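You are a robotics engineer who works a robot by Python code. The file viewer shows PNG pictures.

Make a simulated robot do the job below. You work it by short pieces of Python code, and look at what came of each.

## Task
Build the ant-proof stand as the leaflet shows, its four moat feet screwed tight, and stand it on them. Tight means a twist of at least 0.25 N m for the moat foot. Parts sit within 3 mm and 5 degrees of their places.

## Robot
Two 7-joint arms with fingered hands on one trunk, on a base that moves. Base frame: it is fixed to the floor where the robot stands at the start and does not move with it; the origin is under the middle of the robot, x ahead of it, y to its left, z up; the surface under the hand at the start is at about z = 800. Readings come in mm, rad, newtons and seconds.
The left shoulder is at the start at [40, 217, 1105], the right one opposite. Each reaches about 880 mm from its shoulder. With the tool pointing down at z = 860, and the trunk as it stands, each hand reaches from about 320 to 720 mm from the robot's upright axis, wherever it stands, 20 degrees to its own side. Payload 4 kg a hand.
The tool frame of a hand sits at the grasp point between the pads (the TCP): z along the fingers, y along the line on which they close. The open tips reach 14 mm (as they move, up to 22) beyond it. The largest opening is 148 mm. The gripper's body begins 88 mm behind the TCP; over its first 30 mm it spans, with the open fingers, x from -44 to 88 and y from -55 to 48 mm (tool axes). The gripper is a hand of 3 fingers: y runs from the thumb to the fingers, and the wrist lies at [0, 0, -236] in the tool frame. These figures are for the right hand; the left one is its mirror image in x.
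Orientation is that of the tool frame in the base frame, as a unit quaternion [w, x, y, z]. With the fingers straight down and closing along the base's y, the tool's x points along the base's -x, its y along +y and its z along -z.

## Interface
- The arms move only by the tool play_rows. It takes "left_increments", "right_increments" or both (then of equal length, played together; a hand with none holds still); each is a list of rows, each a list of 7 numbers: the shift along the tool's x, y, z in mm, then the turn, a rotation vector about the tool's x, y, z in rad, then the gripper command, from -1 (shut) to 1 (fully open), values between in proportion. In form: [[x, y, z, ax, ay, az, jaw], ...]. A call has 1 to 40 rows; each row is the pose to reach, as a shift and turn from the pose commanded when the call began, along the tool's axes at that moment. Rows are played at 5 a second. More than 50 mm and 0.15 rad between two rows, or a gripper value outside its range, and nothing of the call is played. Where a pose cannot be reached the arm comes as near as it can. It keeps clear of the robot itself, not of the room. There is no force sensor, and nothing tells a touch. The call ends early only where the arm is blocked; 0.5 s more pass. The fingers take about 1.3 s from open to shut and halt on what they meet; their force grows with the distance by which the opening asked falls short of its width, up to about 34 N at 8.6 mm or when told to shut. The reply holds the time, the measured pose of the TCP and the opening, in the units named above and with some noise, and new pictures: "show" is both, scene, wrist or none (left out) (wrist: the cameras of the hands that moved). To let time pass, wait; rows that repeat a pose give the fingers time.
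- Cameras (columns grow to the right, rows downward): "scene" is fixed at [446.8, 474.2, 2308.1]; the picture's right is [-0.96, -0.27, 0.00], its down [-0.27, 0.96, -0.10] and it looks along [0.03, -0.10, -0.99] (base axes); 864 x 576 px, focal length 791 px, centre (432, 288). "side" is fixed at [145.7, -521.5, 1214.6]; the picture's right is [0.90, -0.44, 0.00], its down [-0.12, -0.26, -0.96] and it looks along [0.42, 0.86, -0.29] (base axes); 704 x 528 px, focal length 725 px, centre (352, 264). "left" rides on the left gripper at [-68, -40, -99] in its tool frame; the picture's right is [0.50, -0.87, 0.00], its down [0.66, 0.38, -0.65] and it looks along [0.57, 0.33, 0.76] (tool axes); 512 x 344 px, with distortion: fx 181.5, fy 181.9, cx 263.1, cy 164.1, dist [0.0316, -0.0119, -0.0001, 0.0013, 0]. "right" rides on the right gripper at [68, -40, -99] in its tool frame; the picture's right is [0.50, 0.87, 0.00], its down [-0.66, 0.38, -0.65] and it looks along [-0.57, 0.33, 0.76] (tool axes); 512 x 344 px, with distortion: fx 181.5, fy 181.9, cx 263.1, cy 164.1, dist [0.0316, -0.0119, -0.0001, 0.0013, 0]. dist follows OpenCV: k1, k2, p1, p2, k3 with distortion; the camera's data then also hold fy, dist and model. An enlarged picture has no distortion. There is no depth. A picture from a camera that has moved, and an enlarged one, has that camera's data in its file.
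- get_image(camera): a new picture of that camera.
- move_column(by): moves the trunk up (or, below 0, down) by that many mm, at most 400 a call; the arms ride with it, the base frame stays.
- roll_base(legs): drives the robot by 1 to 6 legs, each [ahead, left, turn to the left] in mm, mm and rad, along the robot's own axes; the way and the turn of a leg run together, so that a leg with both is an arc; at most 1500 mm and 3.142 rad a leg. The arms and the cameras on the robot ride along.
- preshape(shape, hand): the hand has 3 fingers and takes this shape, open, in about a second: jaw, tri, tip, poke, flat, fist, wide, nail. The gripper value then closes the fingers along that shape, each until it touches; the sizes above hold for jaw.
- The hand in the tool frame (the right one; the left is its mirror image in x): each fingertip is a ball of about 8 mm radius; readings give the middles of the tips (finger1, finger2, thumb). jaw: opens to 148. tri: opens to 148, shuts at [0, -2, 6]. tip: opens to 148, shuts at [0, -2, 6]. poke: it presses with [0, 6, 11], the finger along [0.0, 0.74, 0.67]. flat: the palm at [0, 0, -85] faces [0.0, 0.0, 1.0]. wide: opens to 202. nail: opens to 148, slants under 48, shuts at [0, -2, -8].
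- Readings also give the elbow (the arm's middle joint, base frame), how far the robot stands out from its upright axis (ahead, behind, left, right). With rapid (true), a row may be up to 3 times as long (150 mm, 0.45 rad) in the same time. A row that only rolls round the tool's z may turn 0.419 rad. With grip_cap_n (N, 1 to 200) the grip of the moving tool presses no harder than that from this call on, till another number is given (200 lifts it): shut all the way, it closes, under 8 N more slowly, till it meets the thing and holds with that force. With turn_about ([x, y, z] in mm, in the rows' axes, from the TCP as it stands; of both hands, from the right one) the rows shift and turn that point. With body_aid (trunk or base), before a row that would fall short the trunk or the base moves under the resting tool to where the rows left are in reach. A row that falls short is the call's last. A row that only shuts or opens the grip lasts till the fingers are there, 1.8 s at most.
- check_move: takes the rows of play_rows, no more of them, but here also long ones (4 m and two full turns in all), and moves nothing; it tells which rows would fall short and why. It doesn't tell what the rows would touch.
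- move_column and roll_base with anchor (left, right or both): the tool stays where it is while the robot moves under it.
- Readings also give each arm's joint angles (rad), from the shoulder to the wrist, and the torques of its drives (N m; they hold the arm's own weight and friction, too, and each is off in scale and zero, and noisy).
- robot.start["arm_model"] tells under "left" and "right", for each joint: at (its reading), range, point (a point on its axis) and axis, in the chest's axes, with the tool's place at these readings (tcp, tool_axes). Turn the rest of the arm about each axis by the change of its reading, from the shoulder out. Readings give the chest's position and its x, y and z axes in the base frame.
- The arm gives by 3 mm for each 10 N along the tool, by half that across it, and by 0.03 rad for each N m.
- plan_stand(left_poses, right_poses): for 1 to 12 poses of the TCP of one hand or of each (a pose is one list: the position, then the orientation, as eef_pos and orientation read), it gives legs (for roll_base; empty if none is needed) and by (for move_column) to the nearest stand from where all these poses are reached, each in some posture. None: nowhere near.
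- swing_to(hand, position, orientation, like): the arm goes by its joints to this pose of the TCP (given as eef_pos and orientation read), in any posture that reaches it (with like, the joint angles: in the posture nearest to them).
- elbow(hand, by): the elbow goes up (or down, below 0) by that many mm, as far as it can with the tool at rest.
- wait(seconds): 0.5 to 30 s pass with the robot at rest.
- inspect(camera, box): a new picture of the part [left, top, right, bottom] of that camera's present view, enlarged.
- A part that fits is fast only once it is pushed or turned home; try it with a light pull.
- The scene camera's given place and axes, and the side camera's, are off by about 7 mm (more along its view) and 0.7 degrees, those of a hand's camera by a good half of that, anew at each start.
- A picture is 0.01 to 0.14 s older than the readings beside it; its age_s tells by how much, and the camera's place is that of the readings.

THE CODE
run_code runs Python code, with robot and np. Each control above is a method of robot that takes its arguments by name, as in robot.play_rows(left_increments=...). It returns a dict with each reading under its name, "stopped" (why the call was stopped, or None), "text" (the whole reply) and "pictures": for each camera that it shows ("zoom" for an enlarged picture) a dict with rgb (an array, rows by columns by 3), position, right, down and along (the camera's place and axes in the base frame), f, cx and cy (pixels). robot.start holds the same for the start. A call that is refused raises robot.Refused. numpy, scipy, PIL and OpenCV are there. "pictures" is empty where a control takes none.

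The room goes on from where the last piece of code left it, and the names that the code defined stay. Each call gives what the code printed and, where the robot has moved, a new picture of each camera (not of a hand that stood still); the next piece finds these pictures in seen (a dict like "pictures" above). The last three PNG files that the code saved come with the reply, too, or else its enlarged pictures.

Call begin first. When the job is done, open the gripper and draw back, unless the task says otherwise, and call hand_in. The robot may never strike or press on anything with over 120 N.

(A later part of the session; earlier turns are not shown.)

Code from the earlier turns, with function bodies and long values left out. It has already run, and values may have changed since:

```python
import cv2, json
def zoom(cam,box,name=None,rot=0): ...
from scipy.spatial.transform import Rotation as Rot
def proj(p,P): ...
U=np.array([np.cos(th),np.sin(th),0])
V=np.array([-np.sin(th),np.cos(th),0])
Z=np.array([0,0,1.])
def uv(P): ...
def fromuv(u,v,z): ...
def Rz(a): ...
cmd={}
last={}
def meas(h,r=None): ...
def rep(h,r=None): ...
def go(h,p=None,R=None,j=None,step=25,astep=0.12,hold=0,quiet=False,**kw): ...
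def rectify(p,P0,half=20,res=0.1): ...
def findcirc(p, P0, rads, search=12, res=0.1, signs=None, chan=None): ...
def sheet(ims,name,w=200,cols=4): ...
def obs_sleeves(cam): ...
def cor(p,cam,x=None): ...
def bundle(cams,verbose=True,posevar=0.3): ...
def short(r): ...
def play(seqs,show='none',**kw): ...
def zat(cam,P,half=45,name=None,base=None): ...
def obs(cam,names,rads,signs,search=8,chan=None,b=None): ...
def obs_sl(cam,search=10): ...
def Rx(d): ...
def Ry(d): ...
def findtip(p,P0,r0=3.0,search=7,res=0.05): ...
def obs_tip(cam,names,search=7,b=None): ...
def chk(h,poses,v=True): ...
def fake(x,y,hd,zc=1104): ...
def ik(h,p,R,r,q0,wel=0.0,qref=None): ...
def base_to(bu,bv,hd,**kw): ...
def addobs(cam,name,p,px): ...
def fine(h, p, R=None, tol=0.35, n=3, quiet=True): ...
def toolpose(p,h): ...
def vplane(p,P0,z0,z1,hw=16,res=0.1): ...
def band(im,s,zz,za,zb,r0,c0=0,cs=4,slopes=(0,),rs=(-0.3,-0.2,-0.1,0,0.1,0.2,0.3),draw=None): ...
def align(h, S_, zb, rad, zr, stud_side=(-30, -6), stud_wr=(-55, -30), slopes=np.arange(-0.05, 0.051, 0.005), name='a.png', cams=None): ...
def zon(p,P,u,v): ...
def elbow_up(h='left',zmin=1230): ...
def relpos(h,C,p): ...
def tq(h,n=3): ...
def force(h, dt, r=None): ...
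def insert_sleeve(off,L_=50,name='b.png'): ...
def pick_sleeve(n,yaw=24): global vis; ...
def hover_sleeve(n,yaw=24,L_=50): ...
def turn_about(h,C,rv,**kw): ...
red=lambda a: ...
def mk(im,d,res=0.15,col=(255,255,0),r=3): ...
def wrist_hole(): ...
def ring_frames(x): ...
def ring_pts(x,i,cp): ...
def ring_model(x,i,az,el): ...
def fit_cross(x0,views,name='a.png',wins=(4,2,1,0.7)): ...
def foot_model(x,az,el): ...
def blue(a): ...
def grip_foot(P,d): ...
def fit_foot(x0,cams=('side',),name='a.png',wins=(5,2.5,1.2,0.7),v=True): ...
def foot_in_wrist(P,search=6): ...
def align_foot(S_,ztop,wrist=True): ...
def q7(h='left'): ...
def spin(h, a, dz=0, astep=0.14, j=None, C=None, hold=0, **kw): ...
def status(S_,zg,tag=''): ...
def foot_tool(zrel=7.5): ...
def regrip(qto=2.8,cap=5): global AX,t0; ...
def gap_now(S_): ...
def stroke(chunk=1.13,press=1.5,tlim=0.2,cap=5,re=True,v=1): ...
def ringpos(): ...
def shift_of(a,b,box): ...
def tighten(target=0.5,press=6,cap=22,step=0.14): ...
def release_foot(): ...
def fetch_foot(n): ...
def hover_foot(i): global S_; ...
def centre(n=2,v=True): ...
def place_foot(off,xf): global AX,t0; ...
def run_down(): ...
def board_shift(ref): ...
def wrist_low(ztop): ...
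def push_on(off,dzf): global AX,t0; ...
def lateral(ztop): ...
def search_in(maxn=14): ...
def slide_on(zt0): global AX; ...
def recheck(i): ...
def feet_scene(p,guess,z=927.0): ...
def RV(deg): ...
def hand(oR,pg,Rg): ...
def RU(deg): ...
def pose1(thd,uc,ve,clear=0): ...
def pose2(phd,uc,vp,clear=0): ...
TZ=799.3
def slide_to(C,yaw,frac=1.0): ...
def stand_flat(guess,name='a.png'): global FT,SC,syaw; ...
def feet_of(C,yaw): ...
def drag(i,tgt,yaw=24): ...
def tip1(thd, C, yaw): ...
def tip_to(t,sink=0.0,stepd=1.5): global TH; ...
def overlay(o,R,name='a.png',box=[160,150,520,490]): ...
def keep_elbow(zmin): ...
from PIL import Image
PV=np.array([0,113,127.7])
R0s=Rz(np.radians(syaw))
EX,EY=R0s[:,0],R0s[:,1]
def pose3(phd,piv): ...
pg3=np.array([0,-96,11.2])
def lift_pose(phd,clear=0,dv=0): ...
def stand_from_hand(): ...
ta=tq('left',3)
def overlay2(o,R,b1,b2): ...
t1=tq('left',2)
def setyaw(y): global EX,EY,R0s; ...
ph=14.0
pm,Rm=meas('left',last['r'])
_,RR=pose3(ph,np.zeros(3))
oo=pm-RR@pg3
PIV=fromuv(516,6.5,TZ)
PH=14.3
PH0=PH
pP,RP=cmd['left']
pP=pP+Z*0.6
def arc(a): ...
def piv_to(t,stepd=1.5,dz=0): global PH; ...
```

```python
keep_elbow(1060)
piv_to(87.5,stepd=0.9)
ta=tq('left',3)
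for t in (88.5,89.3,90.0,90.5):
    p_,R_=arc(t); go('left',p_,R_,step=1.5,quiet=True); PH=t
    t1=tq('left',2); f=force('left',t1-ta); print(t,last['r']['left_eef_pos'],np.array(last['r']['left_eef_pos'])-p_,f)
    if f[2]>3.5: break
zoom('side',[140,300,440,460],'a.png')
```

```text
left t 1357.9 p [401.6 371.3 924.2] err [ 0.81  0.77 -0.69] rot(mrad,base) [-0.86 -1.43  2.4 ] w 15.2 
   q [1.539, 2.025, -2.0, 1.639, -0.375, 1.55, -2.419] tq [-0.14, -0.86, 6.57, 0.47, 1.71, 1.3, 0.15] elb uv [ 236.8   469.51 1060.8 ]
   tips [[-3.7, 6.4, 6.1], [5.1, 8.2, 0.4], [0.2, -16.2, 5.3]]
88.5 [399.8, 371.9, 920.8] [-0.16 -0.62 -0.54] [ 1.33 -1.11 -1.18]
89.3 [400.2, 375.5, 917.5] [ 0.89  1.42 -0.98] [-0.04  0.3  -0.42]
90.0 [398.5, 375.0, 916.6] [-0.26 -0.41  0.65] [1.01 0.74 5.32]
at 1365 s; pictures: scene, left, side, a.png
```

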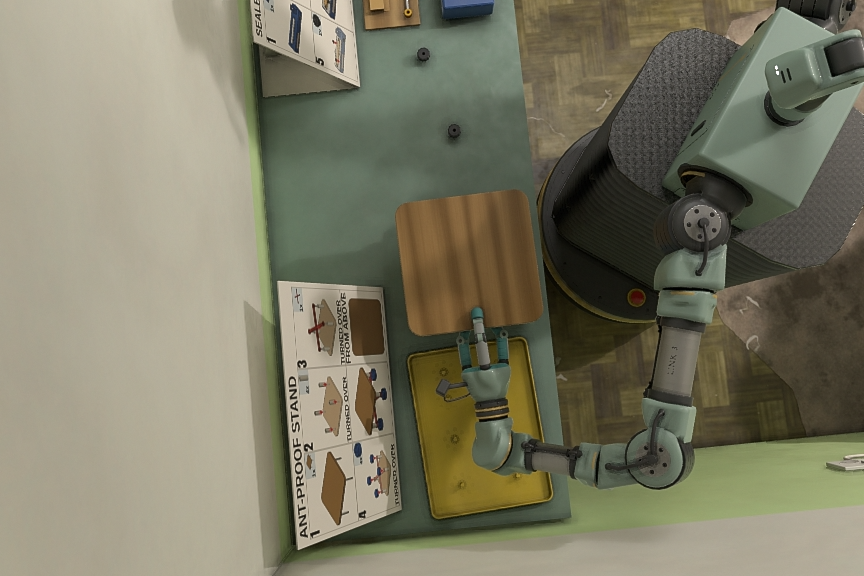

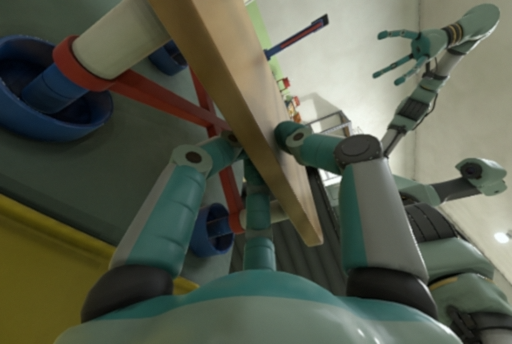

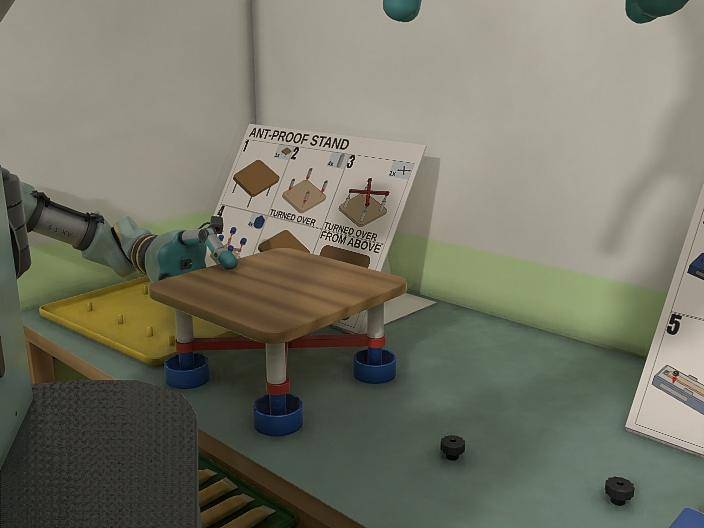

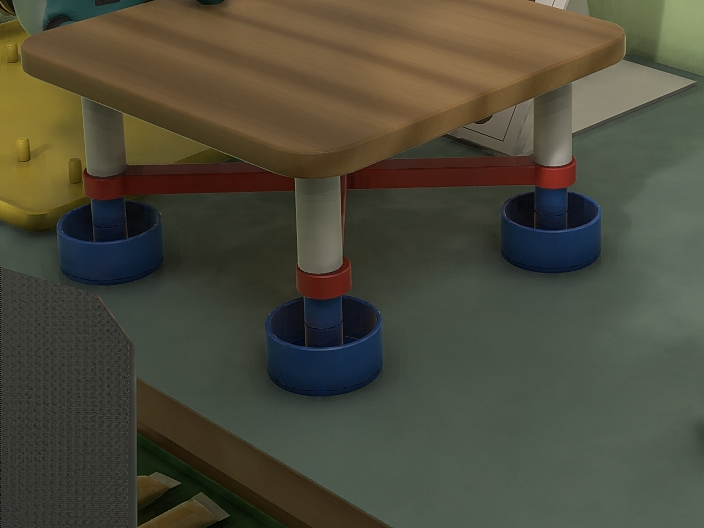

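```python
for j in (-0.65,-0.45,-0.25):
    go('left',j=j,hold=1,quiet=True); print(last['r']['left_gripper_width'],last['r']['left_fingertips'])
p,R=cmd['left']
pr=p+EY*52
print('wrist end',uv(pr-288*R[:,2]))
ok=chk('left',[(pr,R),(pr+Z*100,R)])
if ok:
    go('left',p+EY*26,R,step=9); keep_elbow(1050)
    go('left',pr,R,step=9)
```

```text
26.6 [[-18.5, 11.4, 6.3], [16.4, 9.5, 4.5], [-0.1, -20.4, 6.2]]
41.1 [[-24.1, 13.9, 6.5], [23.5, 13.5, 5.6], [-0.2, -27.8, 6.1]]
55.1 [[-31.6, 17.8, 5.9], [31.1, 18.1, 6.5], [-0.4, -36.3, 6.6]]
wrist end [484.51 553.14 912.67]
[ 378.78  423.41 1015.95] every row is in reach
left t 1369.6 p [389.1 398.1 916.8] err [ 0.33 -1.31  0.85] rot(mrad,base) [-0.92  1.12  4.1 ] w 55.8 
   q [1.58, 2.016, -2.084, 1.513, -0.415, 1.724, -2.532] tq [-1.25, -0.21, 4.55, -0.31, 0.72, 0.71, 0.04] elb uv [ 239.18  467.88 1050.1 ]
left t 1370.7 p [378.4 423.2 916.3] err [-0.38 -0.21  0.35] rot(mrad,base) [-0.92  1.12  4.1 ] w 55.8 
   q [1.588, 2.014, -2.094, 1.415, -0.478, 1.852, -2.585] tq [-1.92, -0.73, 4.97, -0.49, 0.72, 0.73, 0.02] elb uv [ 239.23  464.56 1048.8 ]
at 1371 s; pictures: scene, left, side
```

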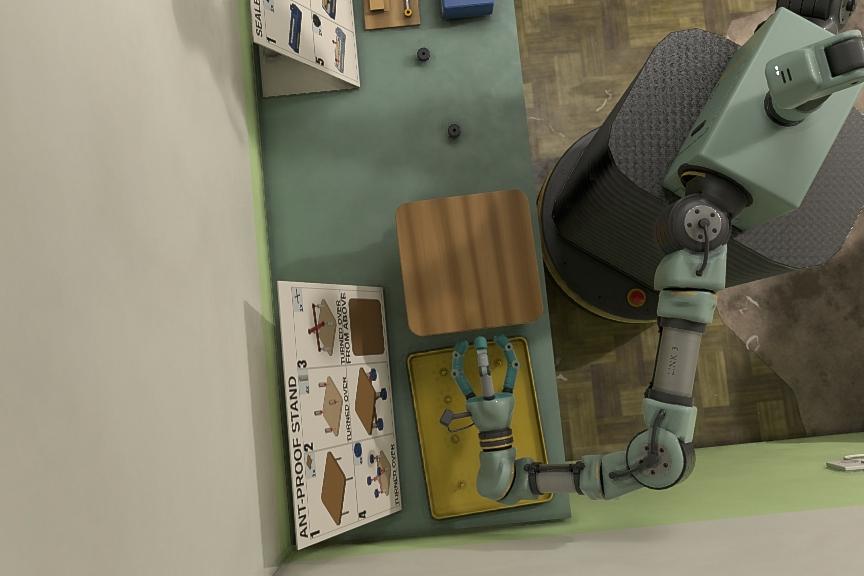

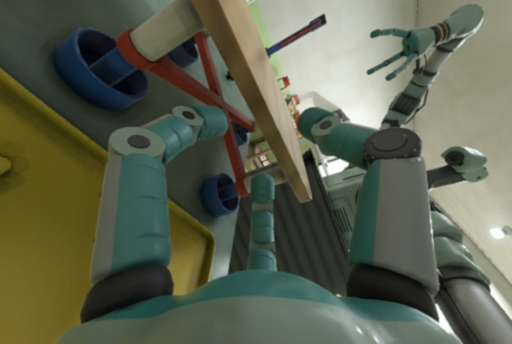

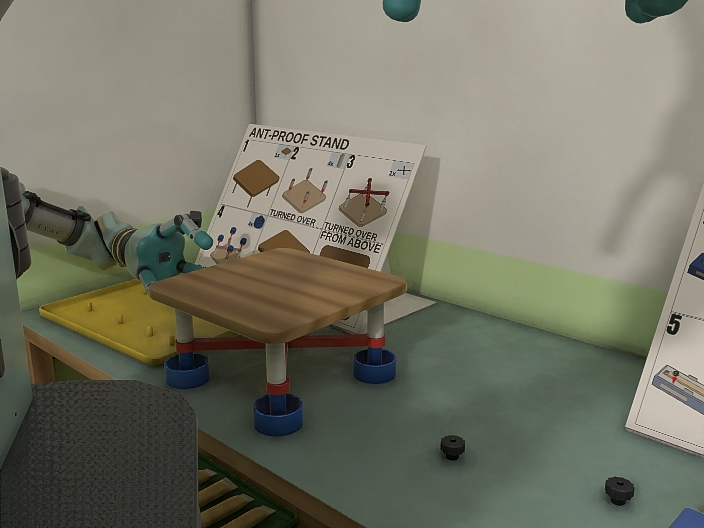

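```python
zoom('left',[40,0,220,120],'a.png')
zoom('left',[180,150,300,230],'b.png')
zoom('side',[150,290,410,450],'c.png')
```

```text
at 1371 s; pictures: a.png, b.png, c.png
```

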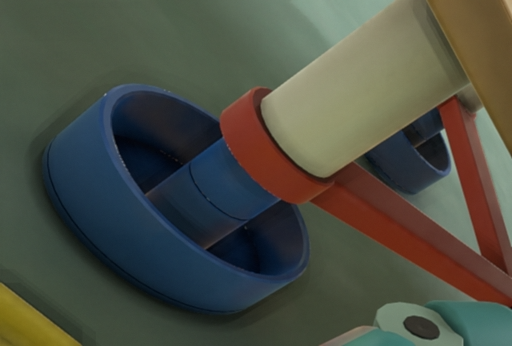

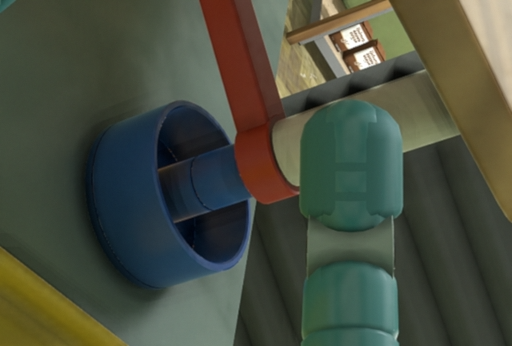

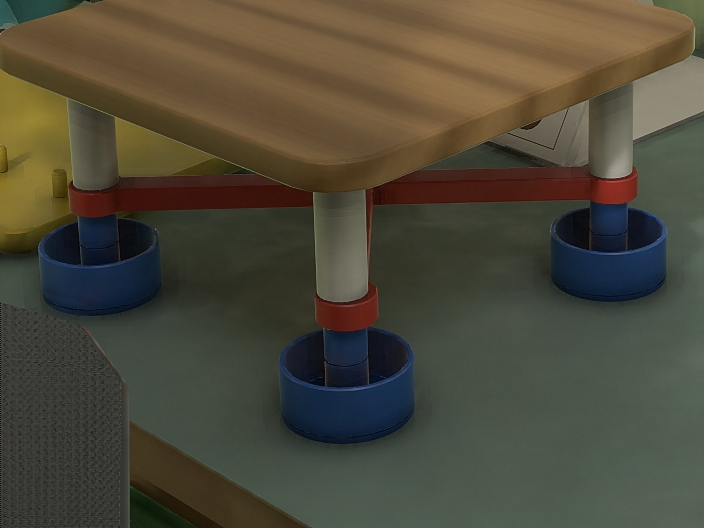

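```python
p,R=cmd['left']
go('left',p+Z*70,R,step=15,quiet=True); keep_elbow(1110)
go('left',p+Z*150-EY*10,R,step=20,quiet=True); keep_elbow(1160)
p,R=cmd['left']
Rn=Rot.from_rotvec(EX*np.radians(45)).as_matrix()@R
pn=p+Z*30-U*40+V*15
if chk('left',[(pn,Rn)]): go('left',pn,Rn,step=20,astep=0.1)
go('left',j=1,hold=2)
a=robot.start['pictures']['scene']['rgb']; b=robot.get_image(camera='scene')['pictures']['scene']['rgb']
Image.fromarray(np.hstack([a[:,230:620],b[:,230:620]])).resize((1170,864)).save('a.png')
zoom('side',[185,115,435,315],'b.png')
oo,RR=pose3(90,PIV)
p_=cor(zoom('side',[140,230,440,455]),'side'); im=p_['rgb'].copy()
s=np.arange(-95,96,12.66)
for pts in ([s,120+0*s],[s,-120+0*s],[120+0*s,s],[-120+0*s,s]):
    for q in proj(p_,oo+np.stack([*pts,0*s],1)@RR.T): cv2.circle(im,(int(round(q[0])),int(round(q[1]))),1,(0,255,255),-1)
Image.fromarray(im).save('c.png')
```

```text
elbow 1072.6 -> [ 244.6   460.33 1126.4 ] [1.098, 2.044, -1.73, 1.499, -0.293, 1.892, -2.655]
   elbow 1156.6 -> [ 228.39  451.4  1174.4 ] [0.894, 2.143, -1.457, 1.56, -0.201, 1.895, -2.55]
[ 339.9   414.37 1095.95] every row is in reach
left t 1378.4 p [ 340.6  414.3 1096. ] err [ 0.7  -0.07  0.05] rot(mrad,base) [-0.68 -0.31  1.85] w 55.8 
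   q [0.593, 2.499, -1.047, 1.667, -0.571, 1.73, -2.22] tq [-1.84, 12.34, 4.06, -3.23, 0.63, 0.41, 0.08] elb uv [ 173.34  388.17 1301.4 ]
left t 1380.1 p [ 340.3  414.1 1096.2] err [ 0.4  -0.27  0.25] rot(mrad,base) [-1.44 -0.45  2.29] w 146.6 
   q [0.593, 2.499, -1.047, 1.667, -0.571, 1.73, -2.222] tq [-2.52, 11.31, 3.96, -3.39, 0.7, 0.33, 0.08] elb uv [ 173.34  388.17 1301.4 ]
at 1380 s; pictures: scene, left, side, a.png, b.png, c.png
```

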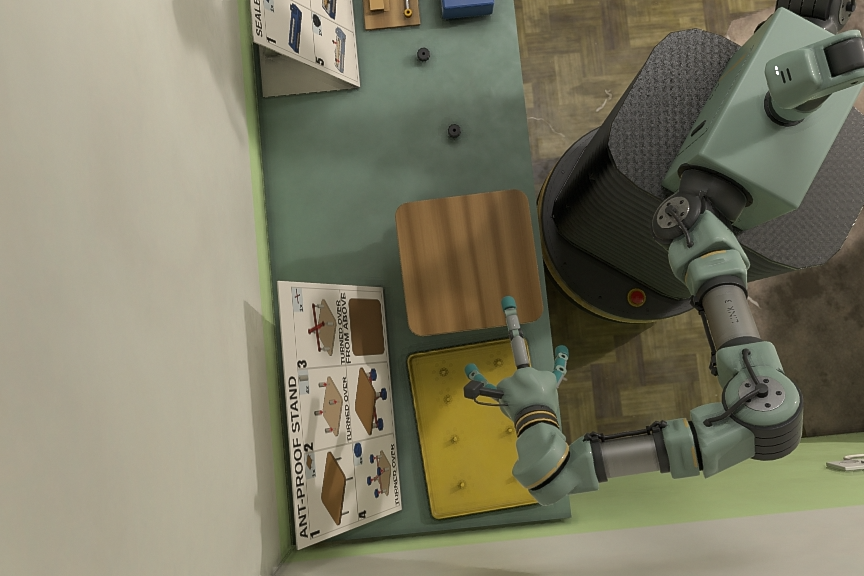

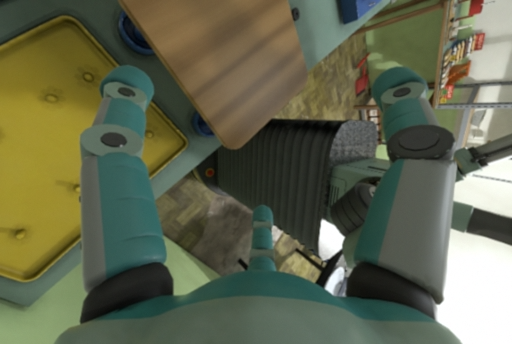

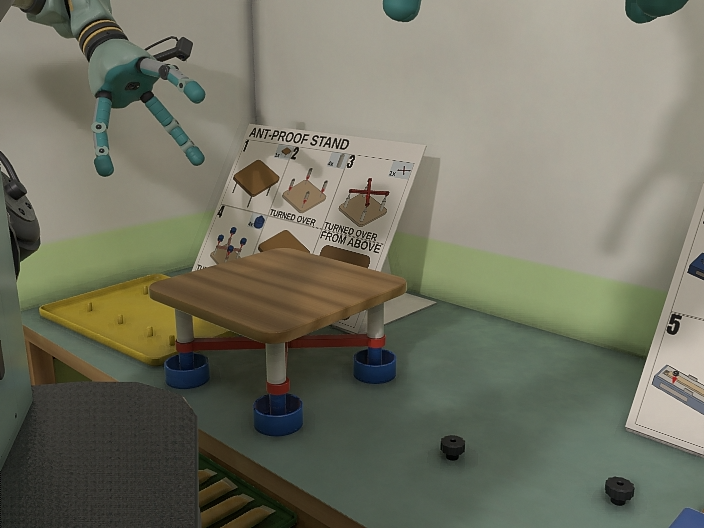

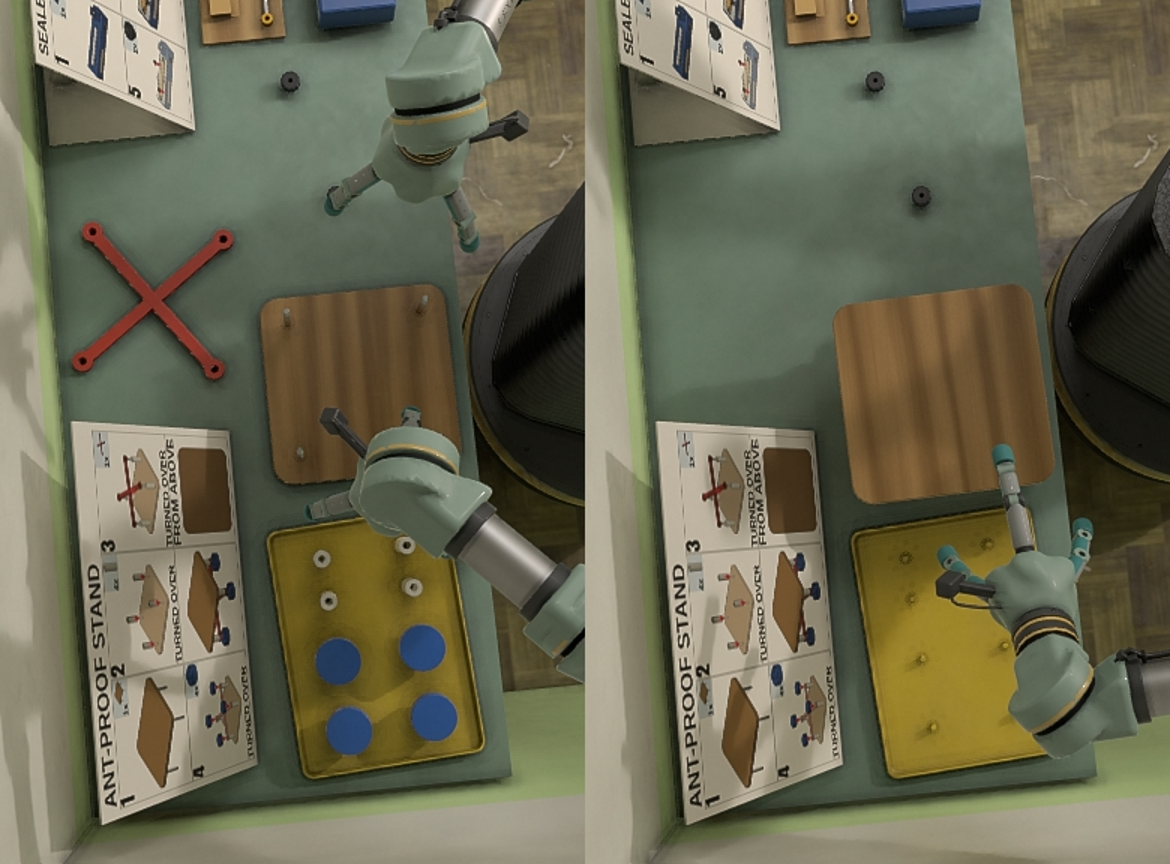

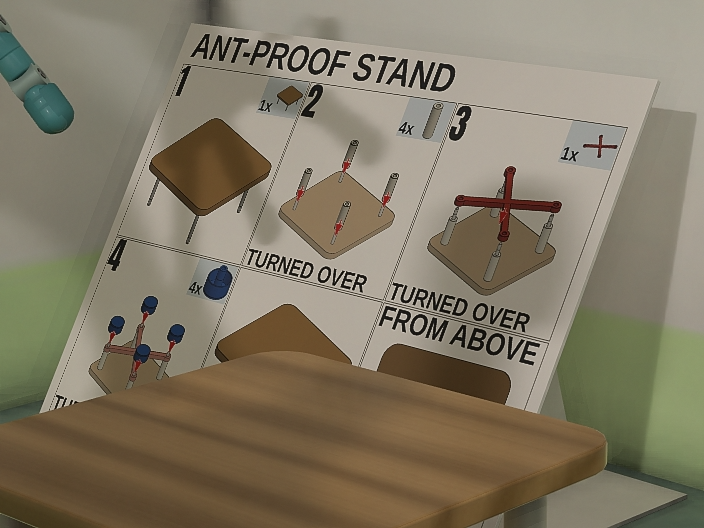

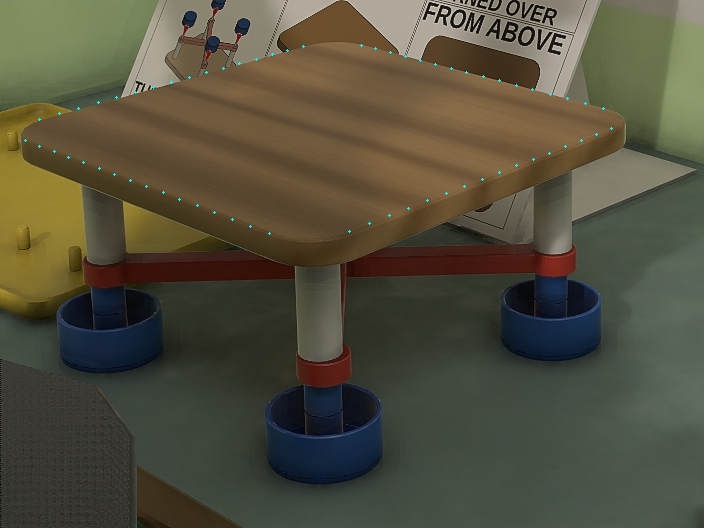

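Request:
hand_in()

```text
Handed in.
```

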